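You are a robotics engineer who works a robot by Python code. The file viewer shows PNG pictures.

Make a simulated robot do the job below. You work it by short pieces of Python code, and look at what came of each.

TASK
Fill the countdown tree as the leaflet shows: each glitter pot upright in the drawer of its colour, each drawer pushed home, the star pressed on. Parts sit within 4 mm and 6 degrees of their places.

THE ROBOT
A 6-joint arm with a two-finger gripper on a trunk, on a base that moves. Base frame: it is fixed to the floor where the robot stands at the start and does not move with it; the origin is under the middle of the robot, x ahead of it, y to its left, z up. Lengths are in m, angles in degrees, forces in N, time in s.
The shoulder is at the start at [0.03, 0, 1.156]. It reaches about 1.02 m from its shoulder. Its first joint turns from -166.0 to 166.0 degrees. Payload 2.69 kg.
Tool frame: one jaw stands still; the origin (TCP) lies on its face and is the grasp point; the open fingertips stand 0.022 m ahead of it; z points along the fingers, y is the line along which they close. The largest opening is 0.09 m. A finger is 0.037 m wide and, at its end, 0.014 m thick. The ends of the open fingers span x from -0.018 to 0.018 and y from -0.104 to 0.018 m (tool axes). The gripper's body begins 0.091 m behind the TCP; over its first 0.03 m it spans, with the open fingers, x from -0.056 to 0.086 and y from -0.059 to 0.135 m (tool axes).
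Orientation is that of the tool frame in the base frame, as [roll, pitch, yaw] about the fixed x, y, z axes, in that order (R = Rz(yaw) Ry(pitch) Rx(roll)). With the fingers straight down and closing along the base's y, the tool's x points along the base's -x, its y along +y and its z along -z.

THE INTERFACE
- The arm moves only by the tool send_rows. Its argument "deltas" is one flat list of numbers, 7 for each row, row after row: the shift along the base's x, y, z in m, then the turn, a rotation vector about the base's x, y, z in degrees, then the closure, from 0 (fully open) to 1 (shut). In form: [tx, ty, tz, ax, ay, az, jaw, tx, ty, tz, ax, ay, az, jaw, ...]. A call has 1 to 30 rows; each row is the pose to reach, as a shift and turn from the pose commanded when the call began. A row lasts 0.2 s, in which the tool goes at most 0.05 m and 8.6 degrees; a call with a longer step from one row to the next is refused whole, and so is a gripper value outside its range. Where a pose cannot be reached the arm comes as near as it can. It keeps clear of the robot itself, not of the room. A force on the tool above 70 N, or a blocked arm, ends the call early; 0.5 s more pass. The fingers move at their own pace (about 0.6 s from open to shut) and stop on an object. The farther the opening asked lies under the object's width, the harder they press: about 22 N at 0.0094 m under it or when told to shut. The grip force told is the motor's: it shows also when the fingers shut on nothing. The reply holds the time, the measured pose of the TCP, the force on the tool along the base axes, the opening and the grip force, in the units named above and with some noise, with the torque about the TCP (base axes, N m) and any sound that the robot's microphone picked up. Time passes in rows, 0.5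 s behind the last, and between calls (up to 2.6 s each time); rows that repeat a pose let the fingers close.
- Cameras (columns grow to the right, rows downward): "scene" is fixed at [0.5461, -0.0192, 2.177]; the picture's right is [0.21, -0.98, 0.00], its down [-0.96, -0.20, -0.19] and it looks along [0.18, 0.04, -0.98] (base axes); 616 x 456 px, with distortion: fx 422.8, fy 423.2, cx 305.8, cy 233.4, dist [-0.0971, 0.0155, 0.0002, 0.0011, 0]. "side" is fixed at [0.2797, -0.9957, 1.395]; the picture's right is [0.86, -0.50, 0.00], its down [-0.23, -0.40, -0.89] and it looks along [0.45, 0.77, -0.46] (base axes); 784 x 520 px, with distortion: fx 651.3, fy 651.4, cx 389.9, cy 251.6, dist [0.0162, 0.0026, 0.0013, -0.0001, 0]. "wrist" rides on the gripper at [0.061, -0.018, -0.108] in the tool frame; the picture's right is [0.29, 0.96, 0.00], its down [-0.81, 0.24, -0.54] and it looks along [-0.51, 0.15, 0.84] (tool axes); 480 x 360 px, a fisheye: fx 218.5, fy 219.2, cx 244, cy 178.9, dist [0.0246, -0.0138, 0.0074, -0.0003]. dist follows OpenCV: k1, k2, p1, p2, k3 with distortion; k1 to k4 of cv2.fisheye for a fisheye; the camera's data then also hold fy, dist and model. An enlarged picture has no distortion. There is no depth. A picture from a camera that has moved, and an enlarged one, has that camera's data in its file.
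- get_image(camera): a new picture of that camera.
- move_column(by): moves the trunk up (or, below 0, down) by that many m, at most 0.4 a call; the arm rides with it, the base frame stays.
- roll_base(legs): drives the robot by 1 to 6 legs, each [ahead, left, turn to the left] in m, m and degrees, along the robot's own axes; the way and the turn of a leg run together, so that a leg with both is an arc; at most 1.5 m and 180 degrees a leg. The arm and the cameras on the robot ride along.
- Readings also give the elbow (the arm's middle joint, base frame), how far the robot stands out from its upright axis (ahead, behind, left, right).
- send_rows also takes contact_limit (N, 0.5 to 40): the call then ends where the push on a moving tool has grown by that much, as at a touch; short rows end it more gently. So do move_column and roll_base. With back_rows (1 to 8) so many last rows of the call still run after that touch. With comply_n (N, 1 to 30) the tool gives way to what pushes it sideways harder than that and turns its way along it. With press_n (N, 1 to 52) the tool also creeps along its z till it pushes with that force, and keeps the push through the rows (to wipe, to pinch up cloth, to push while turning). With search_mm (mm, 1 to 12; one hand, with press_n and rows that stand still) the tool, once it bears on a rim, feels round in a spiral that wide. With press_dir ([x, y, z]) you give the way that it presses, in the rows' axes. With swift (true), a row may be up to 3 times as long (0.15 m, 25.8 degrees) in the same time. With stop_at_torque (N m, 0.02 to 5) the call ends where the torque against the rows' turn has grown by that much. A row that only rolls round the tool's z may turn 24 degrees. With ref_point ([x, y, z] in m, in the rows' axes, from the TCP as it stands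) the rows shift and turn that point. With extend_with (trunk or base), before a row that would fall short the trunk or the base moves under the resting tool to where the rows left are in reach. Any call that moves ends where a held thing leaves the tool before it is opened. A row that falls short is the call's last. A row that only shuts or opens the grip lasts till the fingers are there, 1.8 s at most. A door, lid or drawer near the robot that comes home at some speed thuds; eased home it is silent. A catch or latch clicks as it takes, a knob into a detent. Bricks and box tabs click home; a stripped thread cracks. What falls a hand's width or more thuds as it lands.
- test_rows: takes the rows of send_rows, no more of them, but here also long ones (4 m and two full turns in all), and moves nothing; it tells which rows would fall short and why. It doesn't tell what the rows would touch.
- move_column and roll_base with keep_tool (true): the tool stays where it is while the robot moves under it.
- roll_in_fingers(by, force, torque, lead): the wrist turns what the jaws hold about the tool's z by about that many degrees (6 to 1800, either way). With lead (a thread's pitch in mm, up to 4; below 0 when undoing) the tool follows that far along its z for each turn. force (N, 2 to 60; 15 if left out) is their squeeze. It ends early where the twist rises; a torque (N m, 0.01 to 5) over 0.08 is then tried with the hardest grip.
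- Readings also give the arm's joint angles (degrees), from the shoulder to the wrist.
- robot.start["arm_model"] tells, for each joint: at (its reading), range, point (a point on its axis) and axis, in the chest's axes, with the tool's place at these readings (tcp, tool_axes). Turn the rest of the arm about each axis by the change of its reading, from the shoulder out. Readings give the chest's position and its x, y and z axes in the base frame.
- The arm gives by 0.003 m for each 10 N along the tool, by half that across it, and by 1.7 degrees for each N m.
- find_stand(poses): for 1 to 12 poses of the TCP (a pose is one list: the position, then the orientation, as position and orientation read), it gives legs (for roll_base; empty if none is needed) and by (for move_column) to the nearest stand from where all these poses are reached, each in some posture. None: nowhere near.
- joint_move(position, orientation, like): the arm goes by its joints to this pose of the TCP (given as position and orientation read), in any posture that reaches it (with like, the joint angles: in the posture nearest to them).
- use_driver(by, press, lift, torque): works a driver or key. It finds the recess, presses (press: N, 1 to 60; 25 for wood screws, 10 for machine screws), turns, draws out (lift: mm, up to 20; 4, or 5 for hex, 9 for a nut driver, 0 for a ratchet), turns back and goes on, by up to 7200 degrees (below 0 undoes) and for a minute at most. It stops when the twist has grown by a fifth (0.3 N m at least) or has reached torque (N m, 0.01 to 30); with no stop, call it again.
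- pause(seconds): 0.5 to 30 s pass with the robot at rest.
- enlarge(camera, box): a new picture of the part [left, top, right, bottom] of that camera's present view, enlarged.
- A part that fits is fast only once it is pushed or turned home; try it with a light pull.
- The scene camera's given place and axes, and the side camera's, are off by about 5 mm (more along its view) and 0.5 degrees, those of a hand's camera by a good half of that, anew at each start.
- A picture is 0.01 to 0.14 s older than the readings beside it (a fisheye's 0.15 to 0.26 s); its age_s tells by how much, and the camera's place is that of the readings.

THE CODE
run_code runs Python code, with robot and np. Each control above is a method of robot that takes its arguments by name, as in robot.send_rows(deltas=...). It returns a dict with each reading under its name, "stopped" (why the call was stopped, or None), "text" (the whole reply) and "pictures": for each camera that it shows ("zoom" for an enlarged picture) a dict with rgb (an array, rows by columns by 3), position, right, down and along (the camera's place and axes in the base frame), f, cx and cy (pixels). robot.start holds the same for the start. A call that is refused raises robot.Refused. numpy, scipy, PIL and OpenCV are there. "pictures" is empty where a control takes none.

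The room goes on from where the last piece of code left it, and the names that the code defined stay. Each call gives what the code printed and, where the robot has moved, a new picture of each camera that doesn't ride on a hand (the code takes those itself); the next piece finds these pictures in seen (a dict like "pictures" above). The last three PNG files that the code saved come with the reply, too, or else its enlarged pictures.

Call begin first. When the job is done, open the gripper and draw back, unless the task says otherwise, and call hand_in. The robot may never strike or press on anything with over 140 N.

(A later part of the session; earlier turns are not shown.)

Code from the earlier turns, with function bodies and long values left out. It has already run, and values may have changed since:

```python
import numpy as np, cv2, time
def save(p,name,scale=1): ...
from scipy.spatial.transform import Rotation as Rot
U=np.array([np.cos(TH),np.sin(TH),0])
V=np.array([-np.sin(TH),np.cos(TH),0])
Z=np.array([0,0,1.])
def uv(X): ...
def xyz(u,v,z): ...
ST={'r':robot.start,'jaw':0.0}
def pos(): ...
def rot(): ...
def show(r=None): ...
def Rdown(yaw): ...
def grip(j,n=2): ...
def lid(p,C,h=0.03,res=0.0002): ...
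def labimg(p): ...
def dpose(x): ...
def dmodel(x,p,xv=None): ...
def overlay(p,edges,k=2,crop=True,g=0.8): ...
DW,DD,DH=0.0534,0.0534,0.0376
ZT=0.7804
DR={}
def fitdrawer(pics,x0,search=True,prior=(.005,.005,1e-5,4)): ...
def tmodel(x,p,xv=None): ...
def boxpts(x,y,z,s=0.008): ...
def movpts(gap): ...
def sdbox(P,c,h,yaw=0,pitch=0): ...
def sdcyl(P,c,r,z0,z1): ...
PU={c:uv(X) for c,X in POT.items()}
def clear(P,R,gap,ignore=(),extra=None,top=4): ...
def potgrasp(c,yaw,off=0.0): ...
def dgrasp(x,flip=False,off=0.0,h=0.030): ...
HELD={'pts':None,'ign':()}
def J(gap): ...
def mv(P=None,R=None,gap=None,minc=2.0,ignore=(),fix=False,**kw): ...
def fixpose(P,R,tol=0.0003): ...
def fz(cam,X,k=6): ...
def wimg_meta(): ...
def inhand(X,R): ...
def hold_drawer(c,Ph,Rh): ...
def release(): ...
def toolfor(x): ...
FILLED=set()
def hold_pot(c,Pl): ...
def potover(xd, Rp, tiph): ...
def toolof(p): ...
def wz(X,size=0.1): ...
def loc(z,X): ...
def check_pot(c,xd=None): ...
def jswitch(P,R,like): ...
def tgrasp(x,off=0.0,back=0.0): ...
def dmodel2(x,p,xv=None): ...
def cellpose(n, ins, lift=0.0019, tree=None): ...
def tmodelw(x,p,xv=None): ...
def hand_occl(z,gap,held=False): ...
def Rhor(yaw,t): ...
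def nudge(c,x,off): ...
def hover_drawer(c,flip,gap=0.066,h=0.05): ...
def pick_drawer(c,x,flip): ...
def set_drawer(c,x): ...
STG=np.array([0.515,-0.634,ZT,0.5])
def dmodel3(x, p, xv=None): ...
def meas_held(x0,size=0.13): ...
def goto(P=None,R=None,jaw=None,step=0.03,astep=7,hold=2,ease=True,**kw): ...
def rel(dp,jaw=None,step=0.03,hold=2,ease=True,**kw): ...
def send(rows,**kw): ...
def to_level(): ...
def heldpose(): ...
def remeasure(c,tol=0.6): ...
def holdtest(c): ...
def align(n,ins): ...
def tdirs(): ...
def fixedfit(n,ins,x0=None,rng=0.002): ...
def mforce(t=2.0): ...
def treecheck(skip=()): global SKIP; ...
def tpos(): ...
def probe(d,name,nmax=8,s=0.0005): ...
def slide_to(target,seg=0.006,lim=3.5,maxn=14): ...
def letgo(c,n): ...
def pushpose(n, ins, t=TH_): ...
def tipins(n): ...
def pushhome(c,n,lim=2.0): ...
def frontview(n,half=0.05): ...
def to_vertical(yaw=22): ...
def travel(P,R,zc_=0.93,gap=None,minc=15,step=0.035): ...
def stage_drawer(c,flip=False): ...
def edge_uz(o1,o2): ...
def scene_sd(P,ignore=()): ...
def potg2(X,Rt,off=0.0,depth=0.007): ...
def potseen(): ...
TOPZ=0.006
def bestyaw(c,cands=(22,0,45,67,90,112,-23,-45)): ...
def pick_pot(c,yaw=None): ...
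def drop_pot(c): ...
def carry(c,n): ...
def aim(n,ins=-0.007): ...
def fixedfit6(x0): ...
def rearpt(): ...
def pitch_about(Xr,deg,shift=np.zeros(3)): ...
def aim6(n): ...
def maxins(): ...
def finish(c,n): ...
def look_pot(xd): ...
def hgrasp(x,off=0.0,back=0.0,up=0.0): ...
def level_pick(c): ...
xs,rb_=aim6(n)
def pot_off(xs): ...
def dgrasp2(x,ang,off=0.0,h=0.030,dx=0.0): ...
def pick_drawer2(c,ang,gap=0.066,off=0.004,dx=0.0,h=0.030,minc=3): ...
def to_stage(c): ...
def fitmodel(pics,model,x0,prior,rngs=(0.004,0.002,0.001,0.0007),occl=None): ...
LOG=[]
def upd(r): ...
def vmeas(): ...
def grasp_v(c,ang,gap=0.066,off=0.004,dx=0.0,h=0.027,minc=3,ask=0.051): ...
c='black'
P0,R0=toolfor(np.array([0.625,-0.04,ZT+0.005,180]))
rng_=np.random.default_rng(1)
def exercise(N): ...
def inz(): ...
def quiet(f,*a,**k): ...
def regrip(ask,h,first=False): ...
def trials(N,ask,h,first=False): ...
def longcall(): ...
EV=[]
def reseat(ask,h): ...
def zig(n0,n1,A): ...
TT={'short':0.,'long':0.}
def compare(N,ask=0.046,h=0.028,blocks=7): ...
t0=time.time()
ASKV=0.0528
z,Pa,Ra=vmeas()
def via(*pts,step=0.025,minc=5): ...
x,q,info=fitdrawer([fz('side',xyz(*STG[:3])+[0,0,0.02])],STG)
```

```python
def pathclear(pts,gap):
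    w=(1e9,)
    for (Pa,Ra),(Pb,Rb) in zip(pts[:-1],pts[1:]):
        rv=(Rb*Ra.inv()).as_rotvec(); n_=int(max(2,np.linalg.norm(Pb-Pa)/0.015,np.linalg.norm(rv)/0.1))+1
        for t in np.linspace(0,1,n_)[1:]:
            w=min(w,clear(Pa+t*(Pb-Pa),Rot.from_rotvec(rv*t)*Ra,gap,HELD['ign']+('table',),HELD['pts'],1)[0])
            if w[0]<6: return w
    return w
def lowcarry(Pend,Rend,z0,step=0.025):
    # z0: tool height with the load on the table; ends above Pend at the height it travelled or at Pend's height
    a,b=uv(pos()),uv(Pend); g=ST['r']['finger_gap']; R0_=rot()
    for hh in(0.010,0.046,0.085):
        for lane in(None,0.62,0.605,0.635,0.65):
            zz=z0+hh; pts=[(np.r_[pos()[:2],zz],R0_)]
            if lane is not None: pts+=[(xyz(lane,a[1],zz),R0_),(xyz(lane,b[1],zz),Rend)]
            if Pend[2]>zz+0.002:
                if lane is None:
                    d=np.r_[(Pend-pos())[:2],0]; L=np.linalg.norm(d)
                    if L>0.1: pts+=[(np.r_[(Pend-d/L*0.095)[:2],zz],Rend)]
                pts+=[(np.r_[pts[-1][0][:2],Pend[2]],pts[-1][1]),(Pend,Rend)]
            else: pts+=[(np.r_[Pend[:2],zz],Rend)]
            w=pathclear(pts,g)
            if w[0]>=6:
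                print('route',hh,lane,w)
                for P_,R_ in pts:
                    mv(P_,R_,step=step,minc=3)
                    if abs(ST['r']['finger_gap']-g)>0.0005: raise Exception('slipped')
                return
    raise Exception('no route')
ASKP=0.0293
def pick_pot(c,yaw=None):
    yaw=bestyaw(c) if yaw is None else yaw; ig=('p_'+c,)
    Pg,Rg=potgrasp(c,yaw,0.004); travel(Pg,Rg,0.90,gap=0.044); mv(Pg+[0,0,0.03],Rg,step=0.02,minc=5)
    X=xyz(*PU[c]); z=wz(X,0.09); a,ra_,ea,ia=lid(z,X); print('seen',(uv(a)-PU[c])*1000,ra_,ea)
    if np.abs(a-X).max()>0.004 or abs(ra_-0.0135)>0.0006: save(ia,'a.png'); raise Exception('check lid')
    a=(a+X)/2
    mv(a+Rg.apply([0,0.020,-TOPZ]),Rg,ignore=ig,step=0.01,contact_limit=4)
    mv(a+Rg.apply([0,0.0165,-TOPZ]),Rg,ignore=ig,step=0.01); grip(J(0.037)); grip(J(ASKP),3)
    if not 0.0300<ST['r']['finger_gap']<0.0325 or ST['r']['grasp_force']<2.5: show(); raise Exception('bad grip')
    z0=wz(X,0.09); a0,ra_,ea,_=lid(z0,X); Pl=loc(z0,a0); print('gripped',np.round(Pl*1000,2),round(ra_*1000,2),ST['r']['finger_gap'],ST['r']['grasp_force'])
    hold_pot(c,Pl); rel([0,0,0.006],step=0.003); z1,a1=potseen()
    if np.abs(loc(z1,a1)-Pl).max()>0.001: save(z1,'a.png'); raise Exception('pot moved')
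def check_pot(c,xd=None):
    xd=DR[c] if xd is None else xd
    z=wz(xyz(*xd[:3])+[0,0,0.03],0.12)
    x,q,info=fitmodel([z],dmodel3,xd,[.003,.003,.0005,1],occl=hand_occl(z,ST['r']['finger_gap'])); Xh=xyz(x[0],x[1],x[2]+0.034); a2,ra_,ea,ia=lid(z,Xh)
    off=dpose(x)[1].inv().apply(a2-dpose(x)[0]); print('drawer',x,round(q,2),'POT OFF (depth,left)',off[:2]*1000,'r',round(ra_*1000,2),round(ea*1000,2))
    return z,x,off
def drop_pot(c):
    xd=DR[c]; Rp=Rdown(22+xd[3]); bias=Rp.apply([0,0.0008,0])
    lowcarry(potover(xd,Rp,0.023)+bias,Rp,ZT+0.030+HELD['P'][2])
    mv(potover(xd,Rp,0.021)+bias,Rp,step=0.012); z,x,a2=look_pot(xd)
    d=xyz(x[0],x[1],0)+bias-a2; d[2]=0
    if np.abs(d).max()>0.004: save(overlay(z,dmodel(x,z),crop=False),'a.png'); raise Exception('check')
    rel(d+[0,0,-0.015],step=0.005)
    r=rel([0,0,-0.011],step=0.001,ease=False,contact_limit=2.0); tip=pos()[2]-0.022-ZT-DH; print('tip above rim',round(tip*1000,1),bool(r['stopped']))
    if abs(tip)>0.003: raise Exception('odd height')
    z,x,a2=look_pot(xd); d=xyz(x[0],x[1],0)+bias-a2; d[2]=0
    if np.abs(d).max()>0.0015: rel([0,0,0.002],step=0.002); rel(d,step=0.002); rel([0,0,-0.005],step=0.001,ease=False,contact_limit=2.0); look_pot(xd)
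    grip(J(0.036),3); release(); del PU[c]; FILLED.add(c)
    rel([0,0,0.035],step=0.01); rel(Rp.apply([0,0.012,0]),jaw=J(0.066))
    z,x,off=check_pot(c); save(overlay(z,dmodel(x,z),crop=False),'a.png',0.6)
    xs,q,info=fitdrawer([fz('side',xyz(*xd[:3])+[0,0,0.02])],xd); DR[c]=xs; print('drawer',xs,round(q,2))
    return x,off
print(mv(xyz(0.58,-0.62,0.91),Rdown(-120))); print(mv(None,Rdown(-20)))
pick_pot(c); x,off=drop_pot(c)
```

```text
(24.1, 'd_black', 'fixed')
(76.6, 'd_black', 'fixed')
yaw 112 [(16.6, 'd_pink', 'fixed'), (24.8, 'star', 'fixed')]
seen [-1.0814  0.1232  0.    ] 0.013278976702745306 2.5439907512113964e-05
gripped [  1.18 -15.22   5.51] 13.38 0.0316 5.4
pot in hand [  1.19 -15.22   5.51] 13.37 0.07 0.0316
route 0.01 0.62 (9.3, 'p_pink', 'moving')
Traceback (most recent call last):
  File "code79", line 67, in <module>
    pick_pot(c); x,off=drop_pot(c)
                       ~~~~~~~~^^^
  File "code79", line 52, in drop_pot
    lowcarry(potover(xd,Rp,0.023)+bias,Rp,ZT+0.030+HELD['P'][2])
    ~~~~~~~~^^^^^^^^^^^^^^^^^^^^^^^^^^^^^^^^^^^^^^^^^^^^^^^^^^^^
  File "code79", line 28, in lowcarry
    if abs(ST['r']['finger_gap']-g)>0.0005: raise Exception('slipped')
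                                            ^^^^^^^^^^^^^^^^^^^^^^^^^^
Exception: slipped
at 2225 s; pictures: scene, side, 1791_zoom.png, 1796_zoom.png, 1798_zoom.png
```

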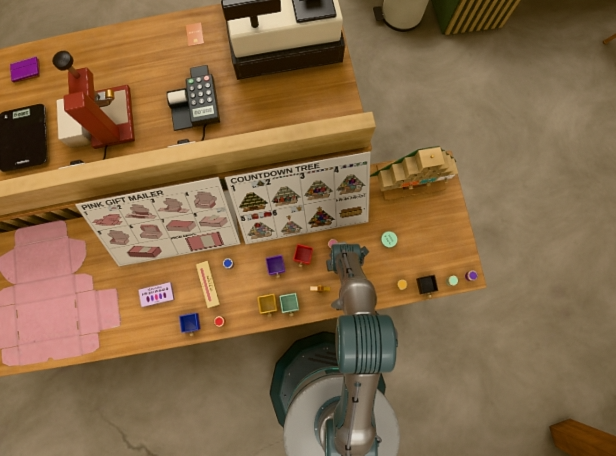

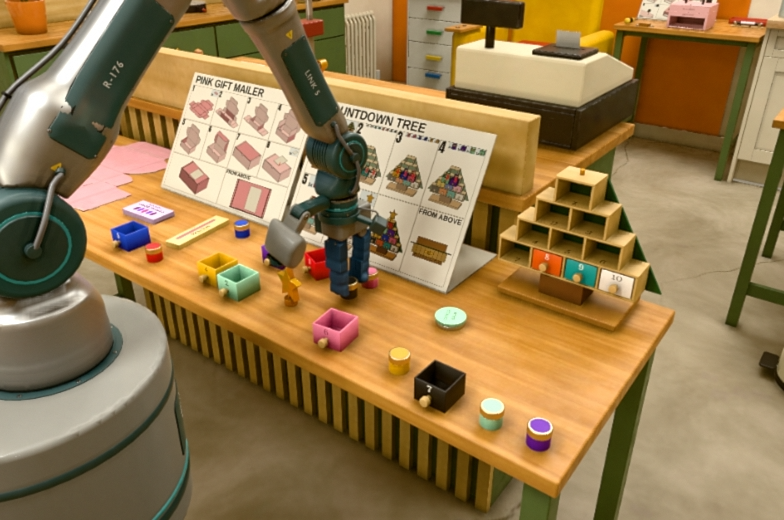

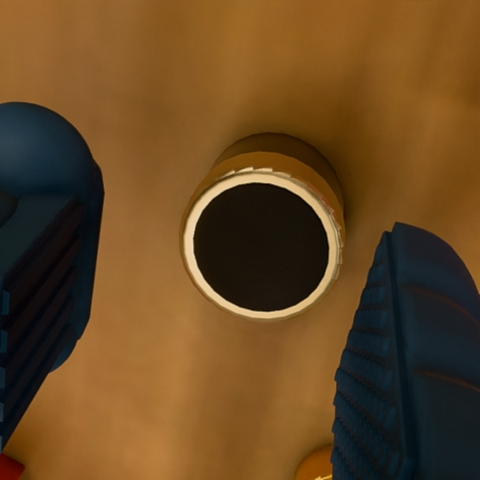

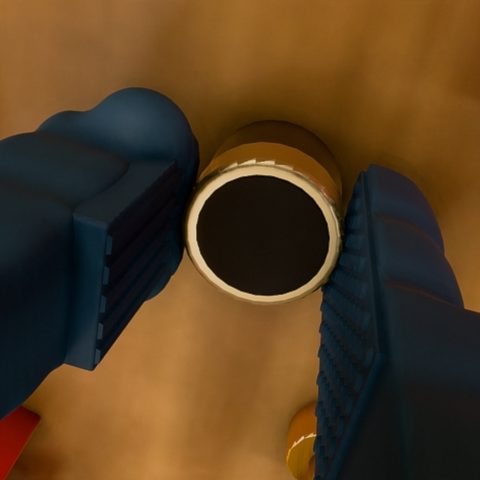

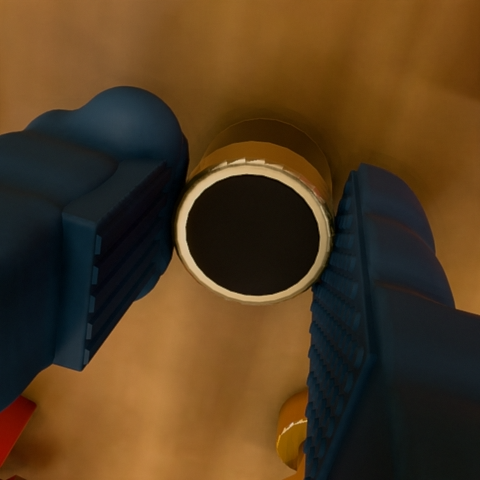

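```python
for l in LOG[-6:]: print(l)
show()
z1,a1=potseen(); print(HELD['P'])
s=fz('side',pos()-[0,0,0.015],6); save(s,'a.png'); save(z1,'b.png',1.5)
```

```text
(2219.4, 0.0442, 0.1, (np.float64(0.5799), np.float64(-0.359), np.float64(0.8151)), None)
(2220.2, 0.0374, 0.1, (np.float64(0.5799), np.float64(-0.3585), np.float64(0.8148)), None)
(2221.2, 0.0316, 5.4, (np.float64(0.5805), np.float64(-0.3582), np.float64(0.8161)), None)
(2222.5, 0.0316, 4.9, (np.float64(0.5793), np.float64(-0.3585), np.float64(0.8218)), None)
(2223.4, 0.0316, 5.5, (np.float64(0.5807), np.float64(-0.359), np.float64(0.8272)), None)
(2224.7, 0.0311, 5.2, (np.float64(0.6206), np.float64(-0.3571), np.float64(0.8253)), None)
uvz [ 0.6206 -0.3571  0.8253] ori [179.9, -0.2, -67.6] F [0.4, -0.7, 0.0] gap 0.0311 grip 5.2 q [-12.2, 35.5, 0.0, 118.0, -0.5, 26.3, -99.4] stop None []
pot in hand [  1.18 -15.22   5.51] 13.38 0.02 0.0311
[ 0.0012 -0.0152  0.0055]
at 2225 s; pictures: a.png, b.png
```

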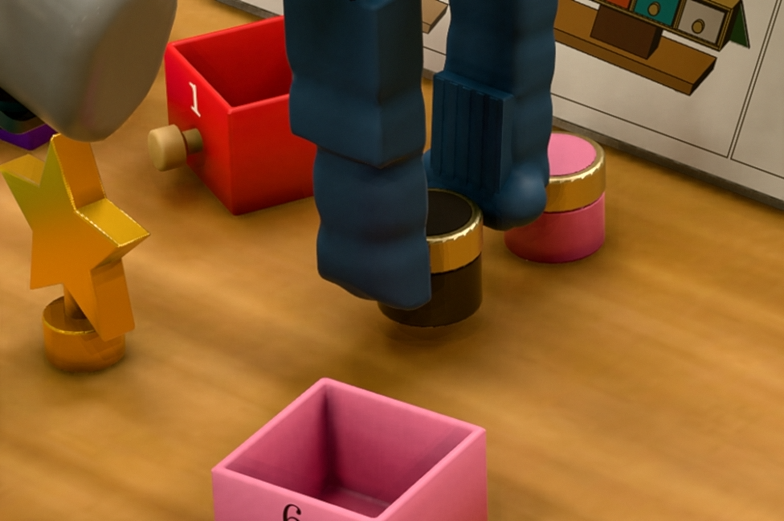

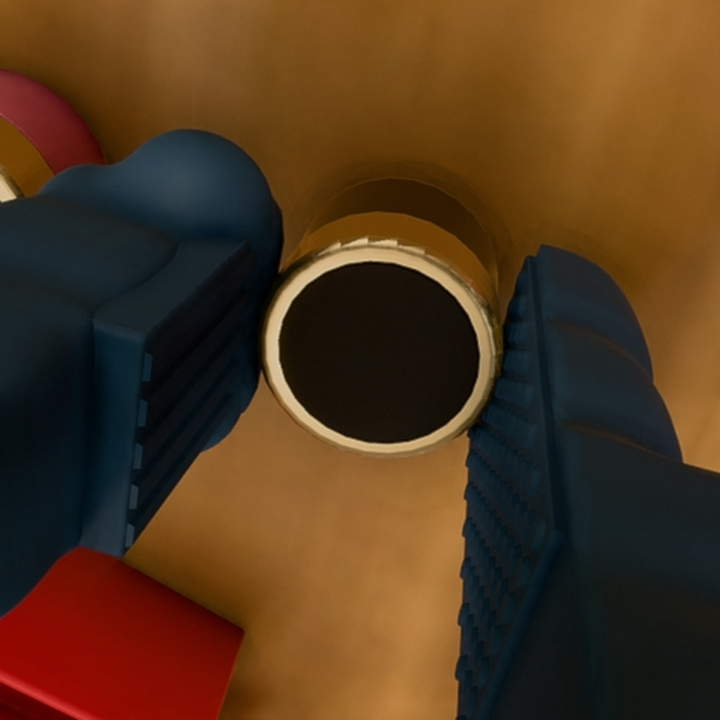

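```python
import inspect
import linecache
def patch(name,*pairs):
    s=inspect.getsource(globals()[name])
    for o,n_ in pairs:
        assert o in s,(name,o); s=s.replace(o,n_)
    fn='<patch %s %d>'%(name,len(linecache.cache)); linecache.cache[fn]=(len(s),None,s.splitlines(True),fn)
    exec(compile(s,fn,'exec'),globals())
patch('lowcarry',('>0.0005','>0.0009'))
patch('via',('>0.0004','>0.0009'))
ASKH=0.0512
patch('level_pick',('grip(J(0.043),3)','grip(J(ASKH),3)'),("0.052<ST['r']['finger_gap']<0.0545","0.052<ST['r']['finger_gap']<0.0555"))
c='black'; n=7
x,off=drop_pot(c); print(x,off)
```

```text
route 0.01 0.62 (9.5, 'd_black', 'held')
drawer [ 0.5143 -0.6338  0.7804  0.9762] 0.51 57 pot [ 0.0012 -0.0152  0.0055] off [0.0013 0.0009]
tip above rim -0.2 True
drawer [ 0.5153 -0.6334  0.7804  0.9368] 0.71 56 pot [ 0.0012 -0.0153  0.0055] off [-0.0011 -0.0001]
drawer [ 0.5154 -0.6333  0.7812  0.6466] 0.69 POT OFF (depth,left) [-0.0694  1.1475] r 13.37 0.07
drawer [ 0.515  -0.6344  0.7804  0.909 ] 0.99
[ 0.5154 -0.6333  0.7812  0.6466] [-0.0001  0.0011  0.034 ]
at 2243 s; pictures: scene, side, a.png
```

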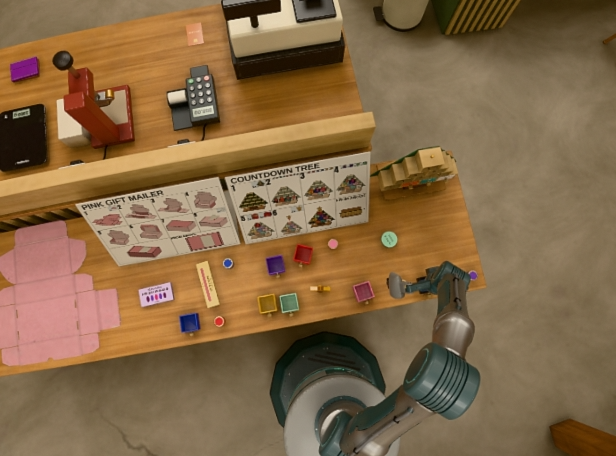

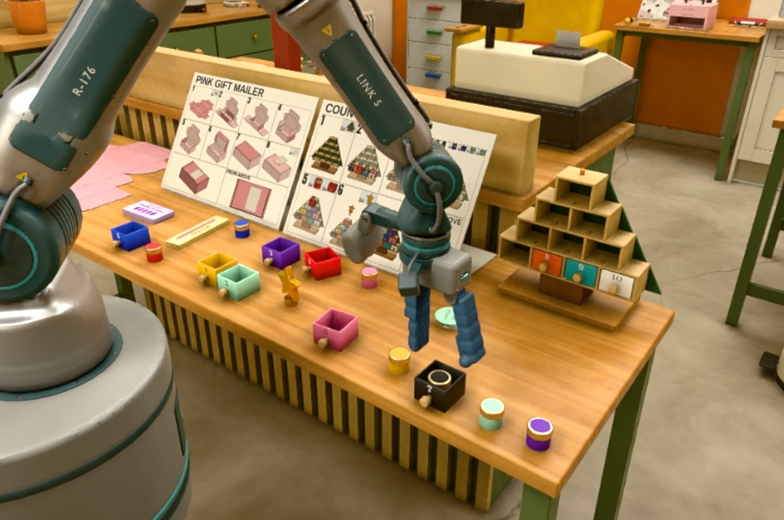

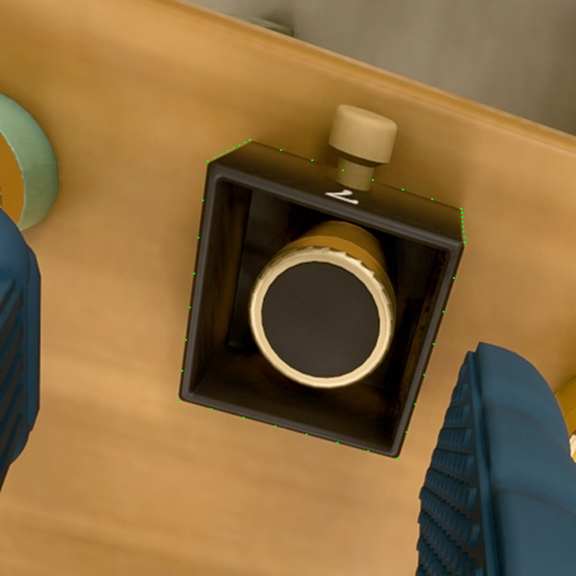

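```python
to_level(); z1,x1=level_pick(c); show(); z2=holdtest(c); save(overlay(z2,dmodel3(heldpose(),z2),crop=False),'a.png',0.7)
```

```text
(49.8, 'd_black', 'fixed')
(100.6, 'd_black', 'fixed')
(104.7, 'd_black', 'moving')
seen [ 0.0012  0.0011 -0.0016 -0.4473] 0.96 96
 before grip [ 0.1 -2.2 -1. ] 0.95
 before grip [-0.4  1.  -0.5] 0.92
 before grip [0.5 0.1 0.3] 0.95
held [ 0.5165 -0.6349  0.7837  0.5069 -0.1187 -0.0774] 0.98 61 gap 0.0537 in hand [-25.21 -26.27  29.21] [ 0.3  -0.31 -0.44]
uvz [ 0.4893 -0.6632  0.8115] ori [172.1, -87.8, 30.8] F [-0.3, -0.7, -1.0] gap 0.0537 grip 4.6 q [54.2, 67.0, 0.0, 117.8, 103.5, 89.0, -5.1] stop None []
held [ 0.5161 -0.6351  0.7838  0.4327 -0.1223 -0.1898] 0.97 62 gap 0.0537 in hand [-25.19 -26.23  29.2 ] [ 0.2  -0.31 -0.51]
at 2268 s; pictures: scene, side, a.png
```

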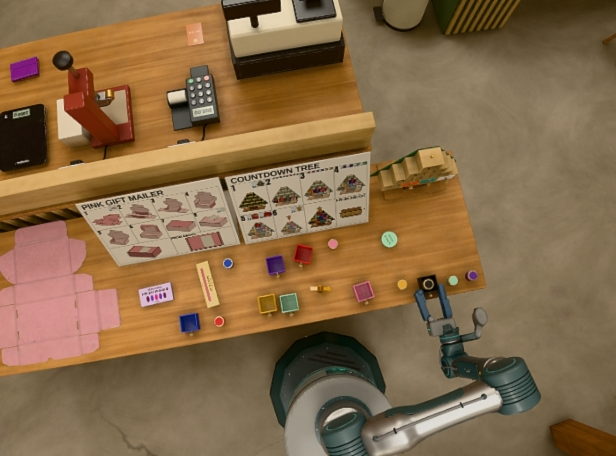

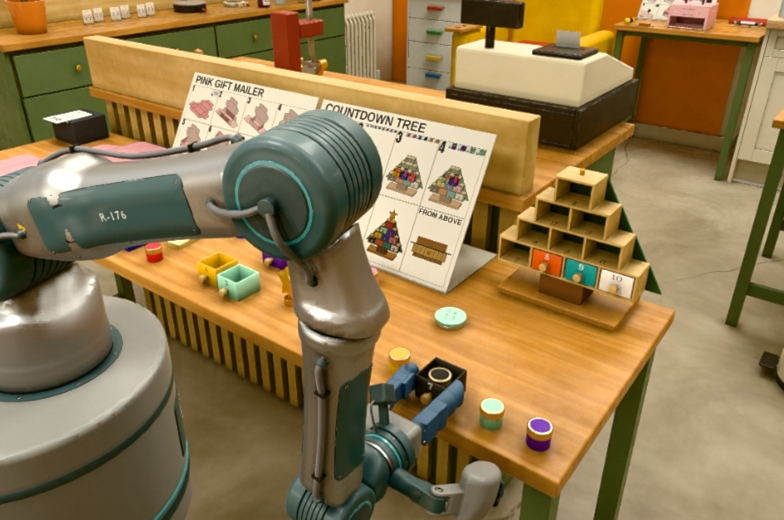

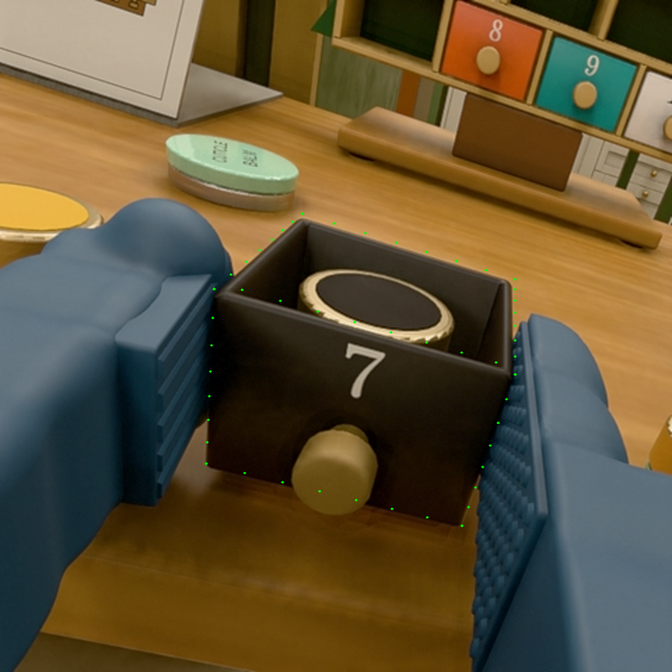

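```python
carry(c,n); xs,rb_=aim6(n); z1=remeasure(c); FB=mforce(2.0); pot_off(xs); print(xs,rb_,maxins(),tpos())
```

```text
held [ 0.5163 -0.6357  0.8566  0.319  -0.1764 -0.421 ] 0.97 61 gap 0.0537 in hand [-25.17 -26.1   29.32] [-0.14 -0.4  -0.54]
(20.9, 'p_mint', 'handle')
(7.0, 'tree0', 'held')
held [ 0.8066 -0.5731  0.8424  1.7465  1.7556  0.5187] 0.82 50 gap 0.0537 in hand [-23.85 -25.15  26.72] [0.49 0.97 0.27]
Traceback (most recent call last):
  File "code85", line 1, in <module>
    carry(c,n); xs,rb_=aim6(n); z1=remeasure(c); FB=mforce(2.0); pot_off(xs); print(xs,rb_,maxins(),tpos())
    ~~~~~^^^^^
  File "code58", line 10, in carry
    Pp,Rp=toolfor(cellpose(n,-0.007)); print(mv(Pp,Rp,step=0.008)); return remeasure(c)
                                                                           ~~~~~~~~~^^^
  File "code43", line 6, in remeasure
    if d>tol or np.abs(Ph-P0).max()>0.001: save(overlay(z1,dmodel3(x1,z1),crop=False),'a.png'); raise Exception('drawer moved in hand %s %s'%(d,Ph-P0))
                                                                                                ^^^^^^^^^^^^^^^^^^^^^^^^^^^^^^^^^^^^^^^^^^^^^^^^^^^^^^^
Exception: drawer moved in hand 1.7126993899159013 [ 0.0013  0.0009 -0.0026]
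at 2279 s; pictures: scene, side, a.png
```

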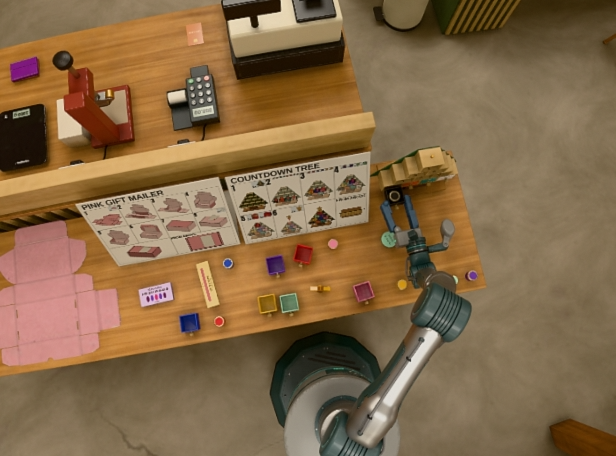

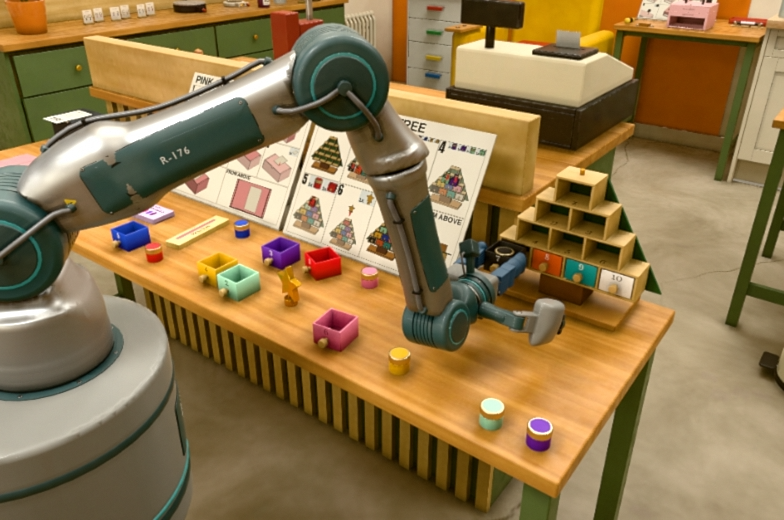

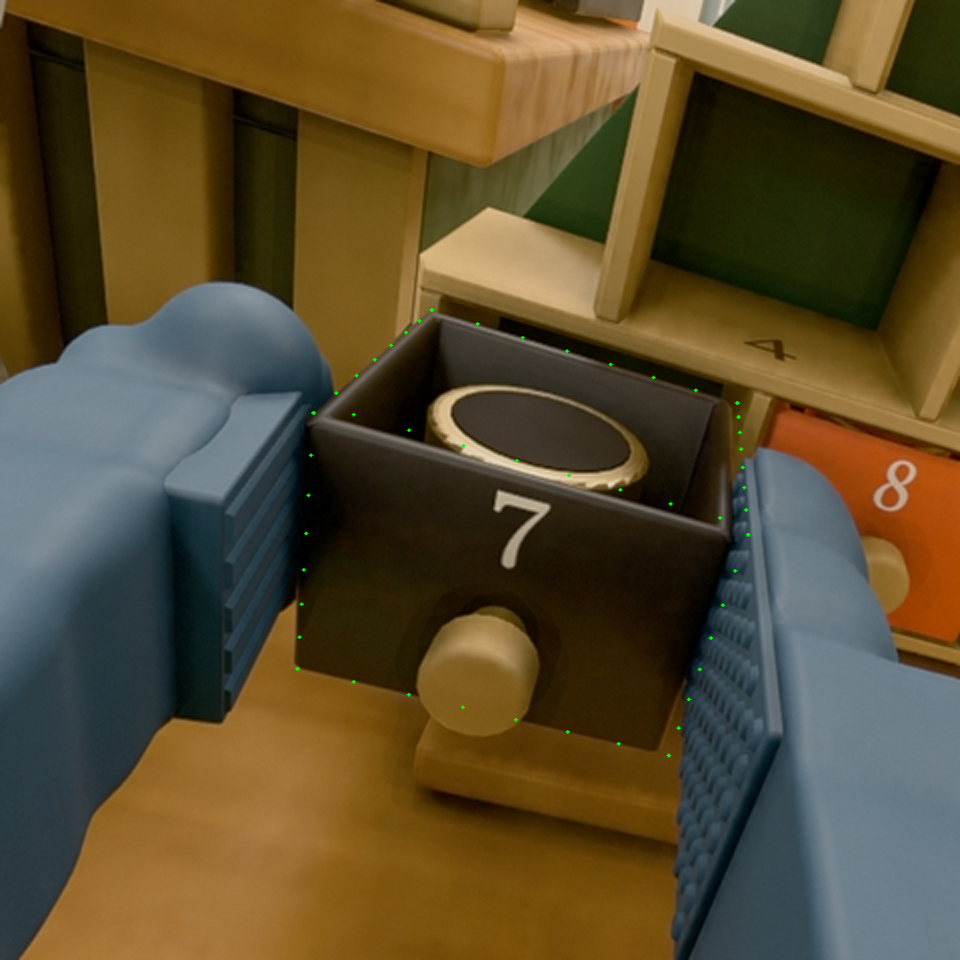

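```python
xs,rb_,im=fixedfit6(heldpose()); save(im,'b.png'); print(xs,rb_,heldpose())
```

```text
fixed cams [ 0.8089 -0.5724  0.8429  0.8076  0.3786 -0.3414] 0.7 rear bottom edge (in,left,up) [-7.95  1.47  3.23]
[ 0.8089 -0.5724  0.8429  0.8076  0.3786 -0.3414] [-0.0079  0.0015  0.0032] [ 0.8097 -0.5735  0.8423  0.7567  0.2955 -0.1637]
at 2279 s; pictures: b.png
```

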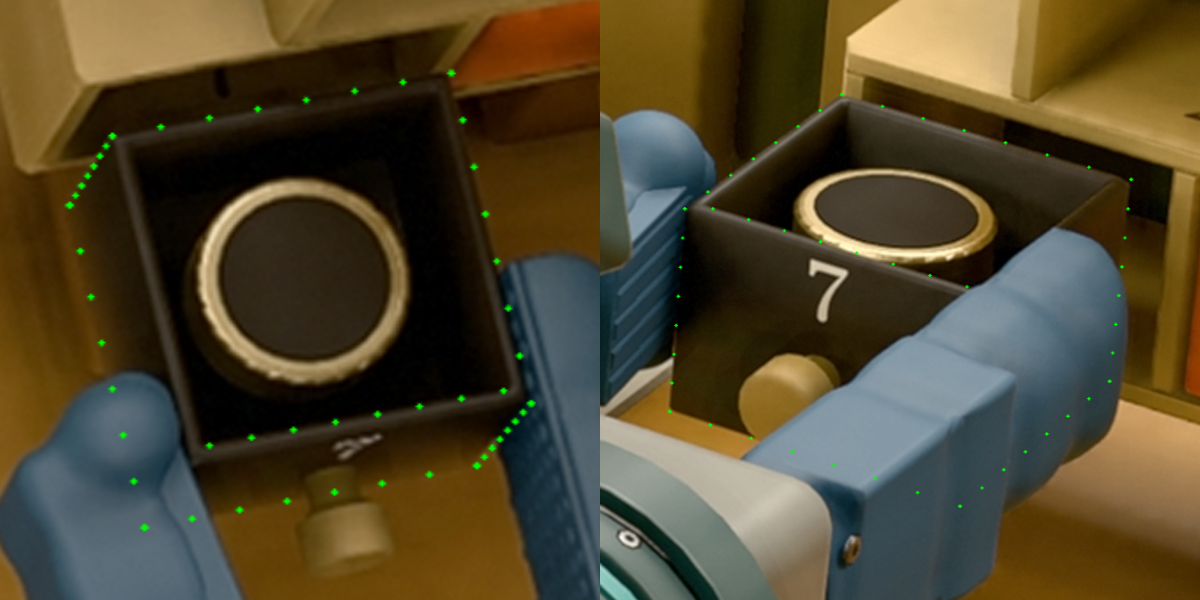

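```python
xs,rb_=aim6(n); FB=mforce(2.0); pot_off(xs); print(xs,rb_,maxins(),tpos(),FB)
```

```text
fixed cams [ 0.809  -0.5724  0.8429  0.772   0.3619 -0.4048] 0.7 rear bottom edge (in,left,up) [-7.93  1.42  3.24]
fixed cams [ 0.8091 -0.5746  0.8408  0.7175  0.3008 -0.466 ] 0.71 rear bottom edge (in,left,up) [-7.81 -0.75  1.14]
fixed cams [ 0.8091 -0.5736  0.8412  0.7045  0.2886 -0.6609] 0.72 rear bottom edge (in,left,up) [-7.8   0.22  1.51]
pot offset [('scene', array([-0.1,  1.7]), np.float64(13.3), np.float64(0.07)), ('side', array([1. , 2.3]), np.float64(13.4), np.float64(0.11))]
[ 0.8091 -0.5736  0.8412  0.7045  0.2886 -0.6609] [-0.0078  0.0002  0.0015] 0.03153728656576327 [-9.01 -0.66  2.03  0.38  0.3  -0.17] [ 0.02 -0.11 -0.2 ]
at 2283 s; pictures: scene, side, b.png
```

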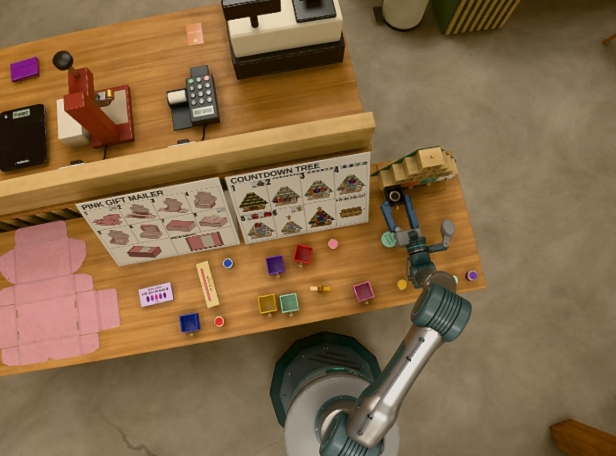

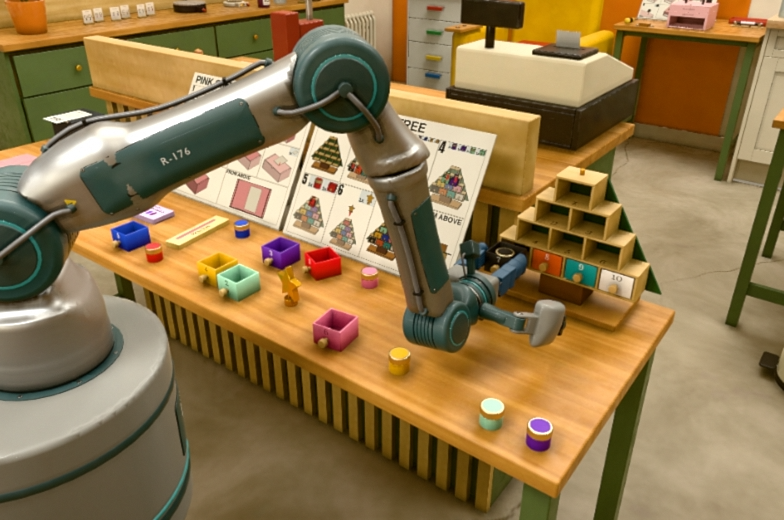

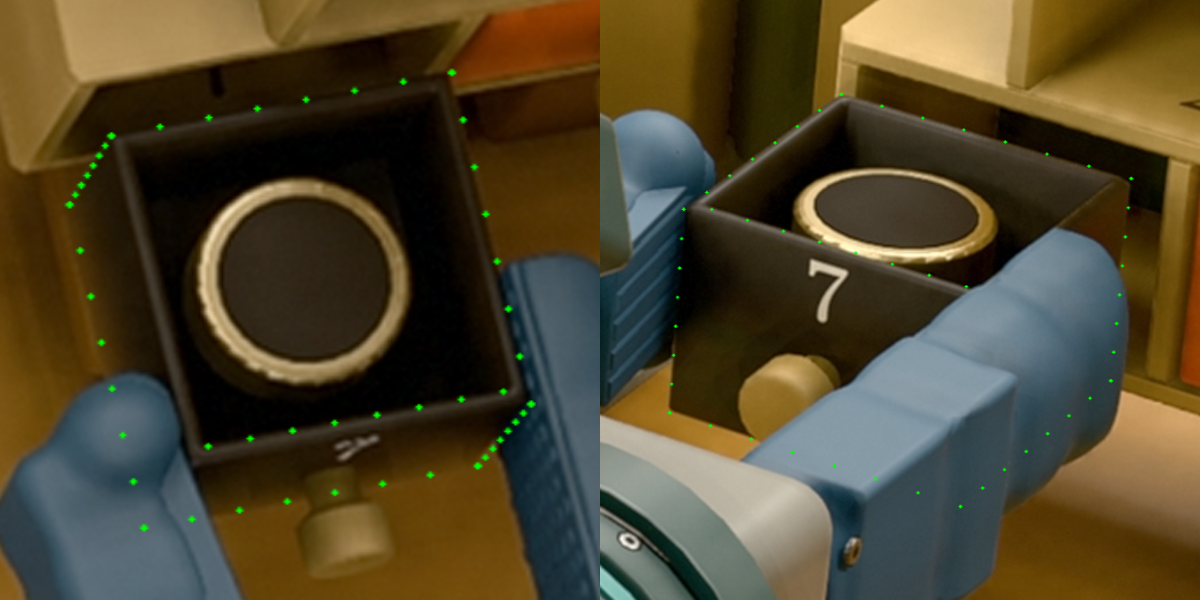

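```python
slide_to(maxins()-0.0035); show(); z=wz(dpose(heldpose())[0]+[0,0,0.02],0.13); save(z,'a.png',0.6); save(fz('side',dpose(heldpose())[0]+[0,0,0.02],5),'b.png',0.7)
```

```text
[-1.98 -1.87 -0.48  0.28  0.3  -0.18] [-0.06  0.16 -0.32] 0.0537 
[ 0.86 -0.82  0.67  0.18  0.39 -0.19] [-0.15 -0.45 -0.26] 0.0537 STOP
[ 2.39 -0.9   1.31  0.18  0.29 -0.2 ] [-0.02 -1.54 -0.11] 0.0537 STOP
[ 8.3  -1.58  1.72  0.27  0.36  0.33] [ 0.1  -0.33 -0.35] 0.0537 
[13.99 -1.4   1.27  0.37  0.26  0.32] [ 0.05  0.13 -0.1 ] 0.0537 
[20.05 -1.59  1.23  0.17  0.36  0.35] [-0.08  0.02 -0.28] 0.0537 
[25.2  -2.71  2.37  0.27  0.26  0.32] [-0.65  1.02  1.11] 0.0537 
[28.05 -0.71  1.96  0.27  0.38  0.21] [ 0.04 -0.13 -1.51] 0.0537 
uvz [ 0.8174 -0.6011  0.8674] ori [-170.4, -87.2, 13.7] F [-0.1, -0.1, -0.7] gap 0.0537 grip 5.0 q [15.9, 63.2, 0.0, 98.4, 139.1, 73.3, 12.3] stop None []
at 2306 s; pictures: scene, side, a.png, b.png
```

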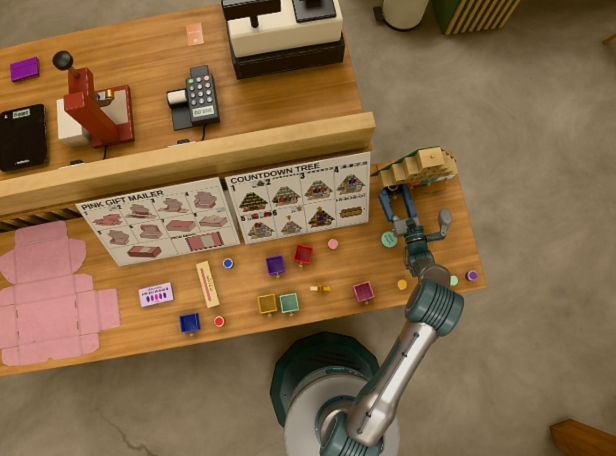

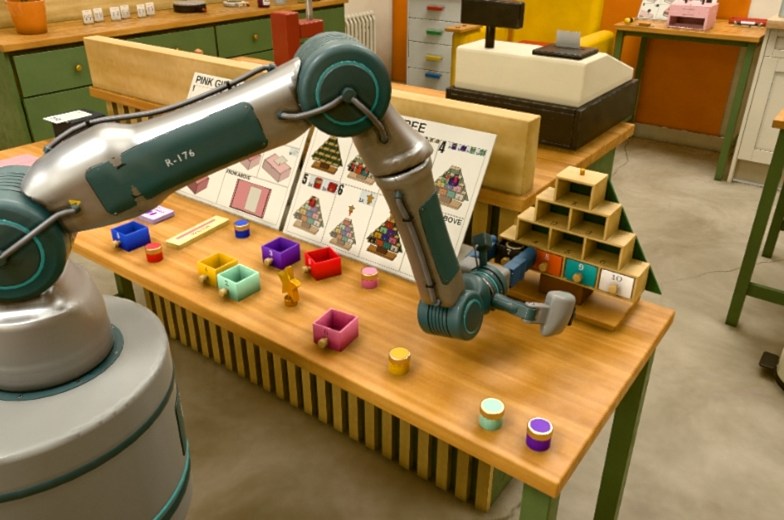

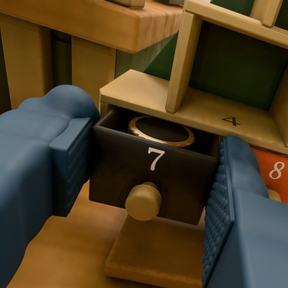

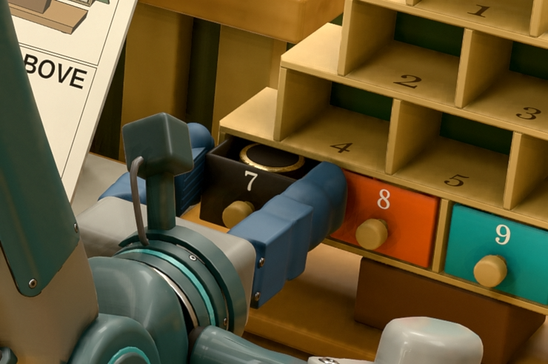

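```python
finish(c,n)
```

```text
fixed cams: drawer vs plan [ 1.4188 -0.3299 -0.9232  0.1071] 0.42
ins 29.3
first push to 49.6 [-0.33 -0.07  0.43] None
second push to 54.1 [0.17 0.27 0.22] stopped in row 19: the force on the tool changed by as much as was asked; the commanded pose now lies on the row's line, as far along as the tool got
tree moved by [ 0.2795  0.0962 -0.1391 -0.1172] 0.53
at 2325 s; pictures: scene, side, a.png, b.png
```

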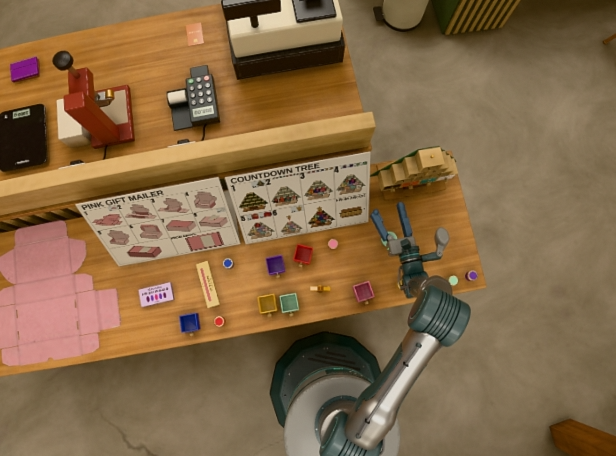

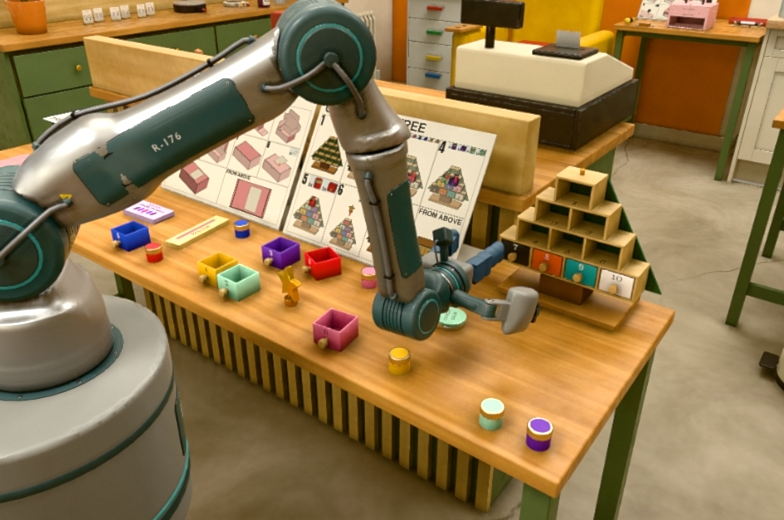

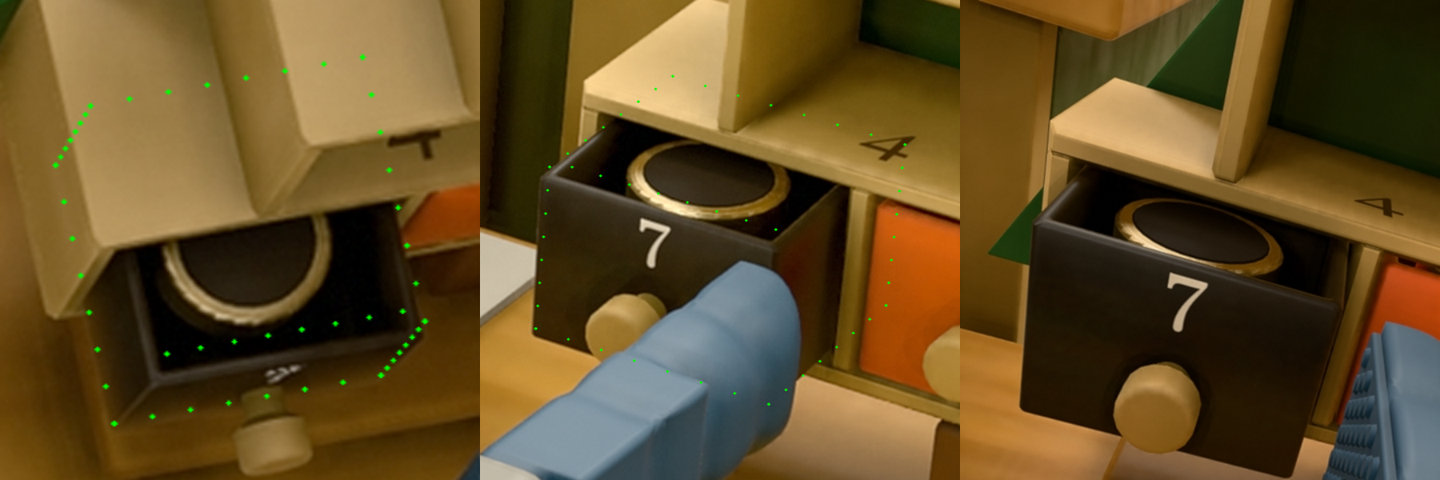

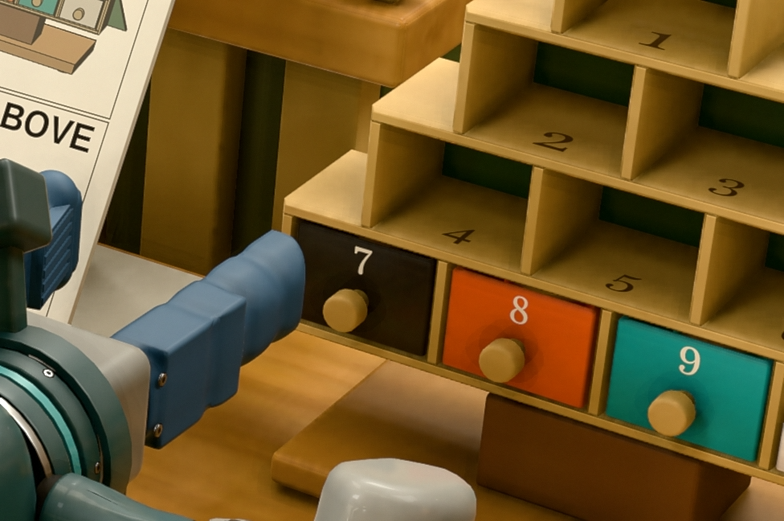

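```python
c='pink'; n=6
to_vertical(); print(DR[c]); grasp_v(c,0,ask=ASKV,h=0.028)
rel([0,0,0.005],step=0.003); show(); z=wz(dpose(heldpose())[0]+[0,0,0.02],0.13); save(overlay(z,dmodel(heldpose()[:4],z),crop=False),'a.png',0.6)
```

```text
(42.6, 'p_yellow', 'wristball')
(87.9, 'p_mint', 'handle')
(116.1, 'p_yellow', 'moving')
[ 0.5296 -0.4216  0.7804  8.3272]
(67.6, 'star', 'fixed')
seen [-0.0003  0.0005 -0.0004  0.2638] 0.89 83
(6.0, 'table', 'fixed')
grip 0.0547 5.0 in hand [ -1.2435 -26.0202  28.9421] [-179.8289    0.1506  179.311 ] 0.98
uvz [ 0.5251 -0.3945  0.8146] ori [179.9, -0.1, -149.3] F [-0.4, 0.3, -0.3] gap 0.0547 grip 5.0 q [-4.4, 31.3, 0.0, 132.5, -0.3, 16.2, -25.6] stop None []
at 2346 s; pictures: scene, side, a.png
```

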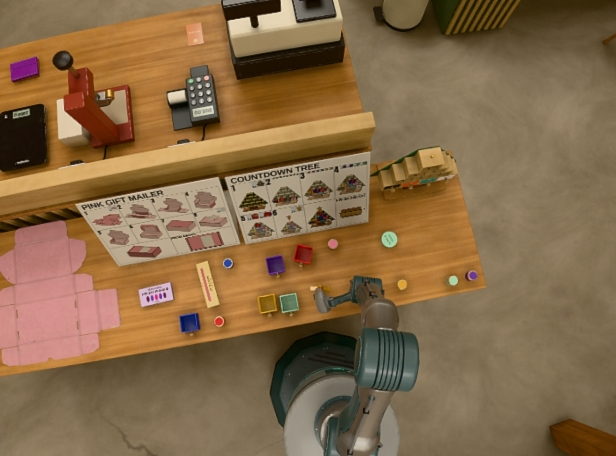

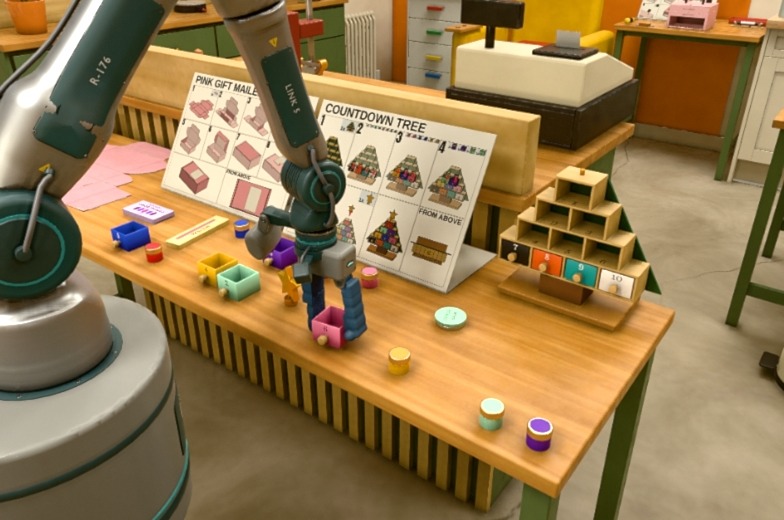

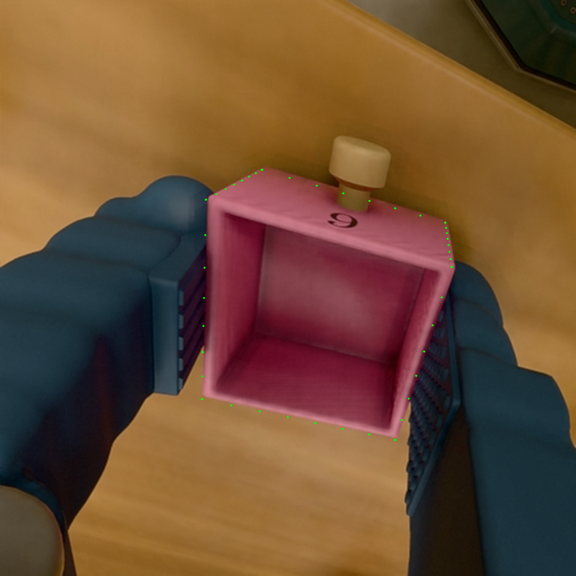

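```python
def to_stg(c):
    Pp,Rp=toolfor(STG); lowcarry(Pp+[0,0,0.008],Rp,Pp[2]); set_drawer(c,STG)
    x,q,info=fitdrawer([fz('side',xyz(*STG[:3])+[0,0,.02])],STG); DR[c]=x; print('staged',x,round(q,2))
print(STG); to_stg(c)
```

```text
[ 0.515  -0.634   0.7804  0.5   ]
route 0.01 0.605 (18.3, 'p_mint', 'moving')
(7.0, 'table', 'held')
set down at [ 1.0846 -0.4923  0.6334]
staged [ 0.5159 -0.6352  0.7804  0.2461] 0.97
at 2362 s; pictures: scene, side, 1927_zoom.png
```

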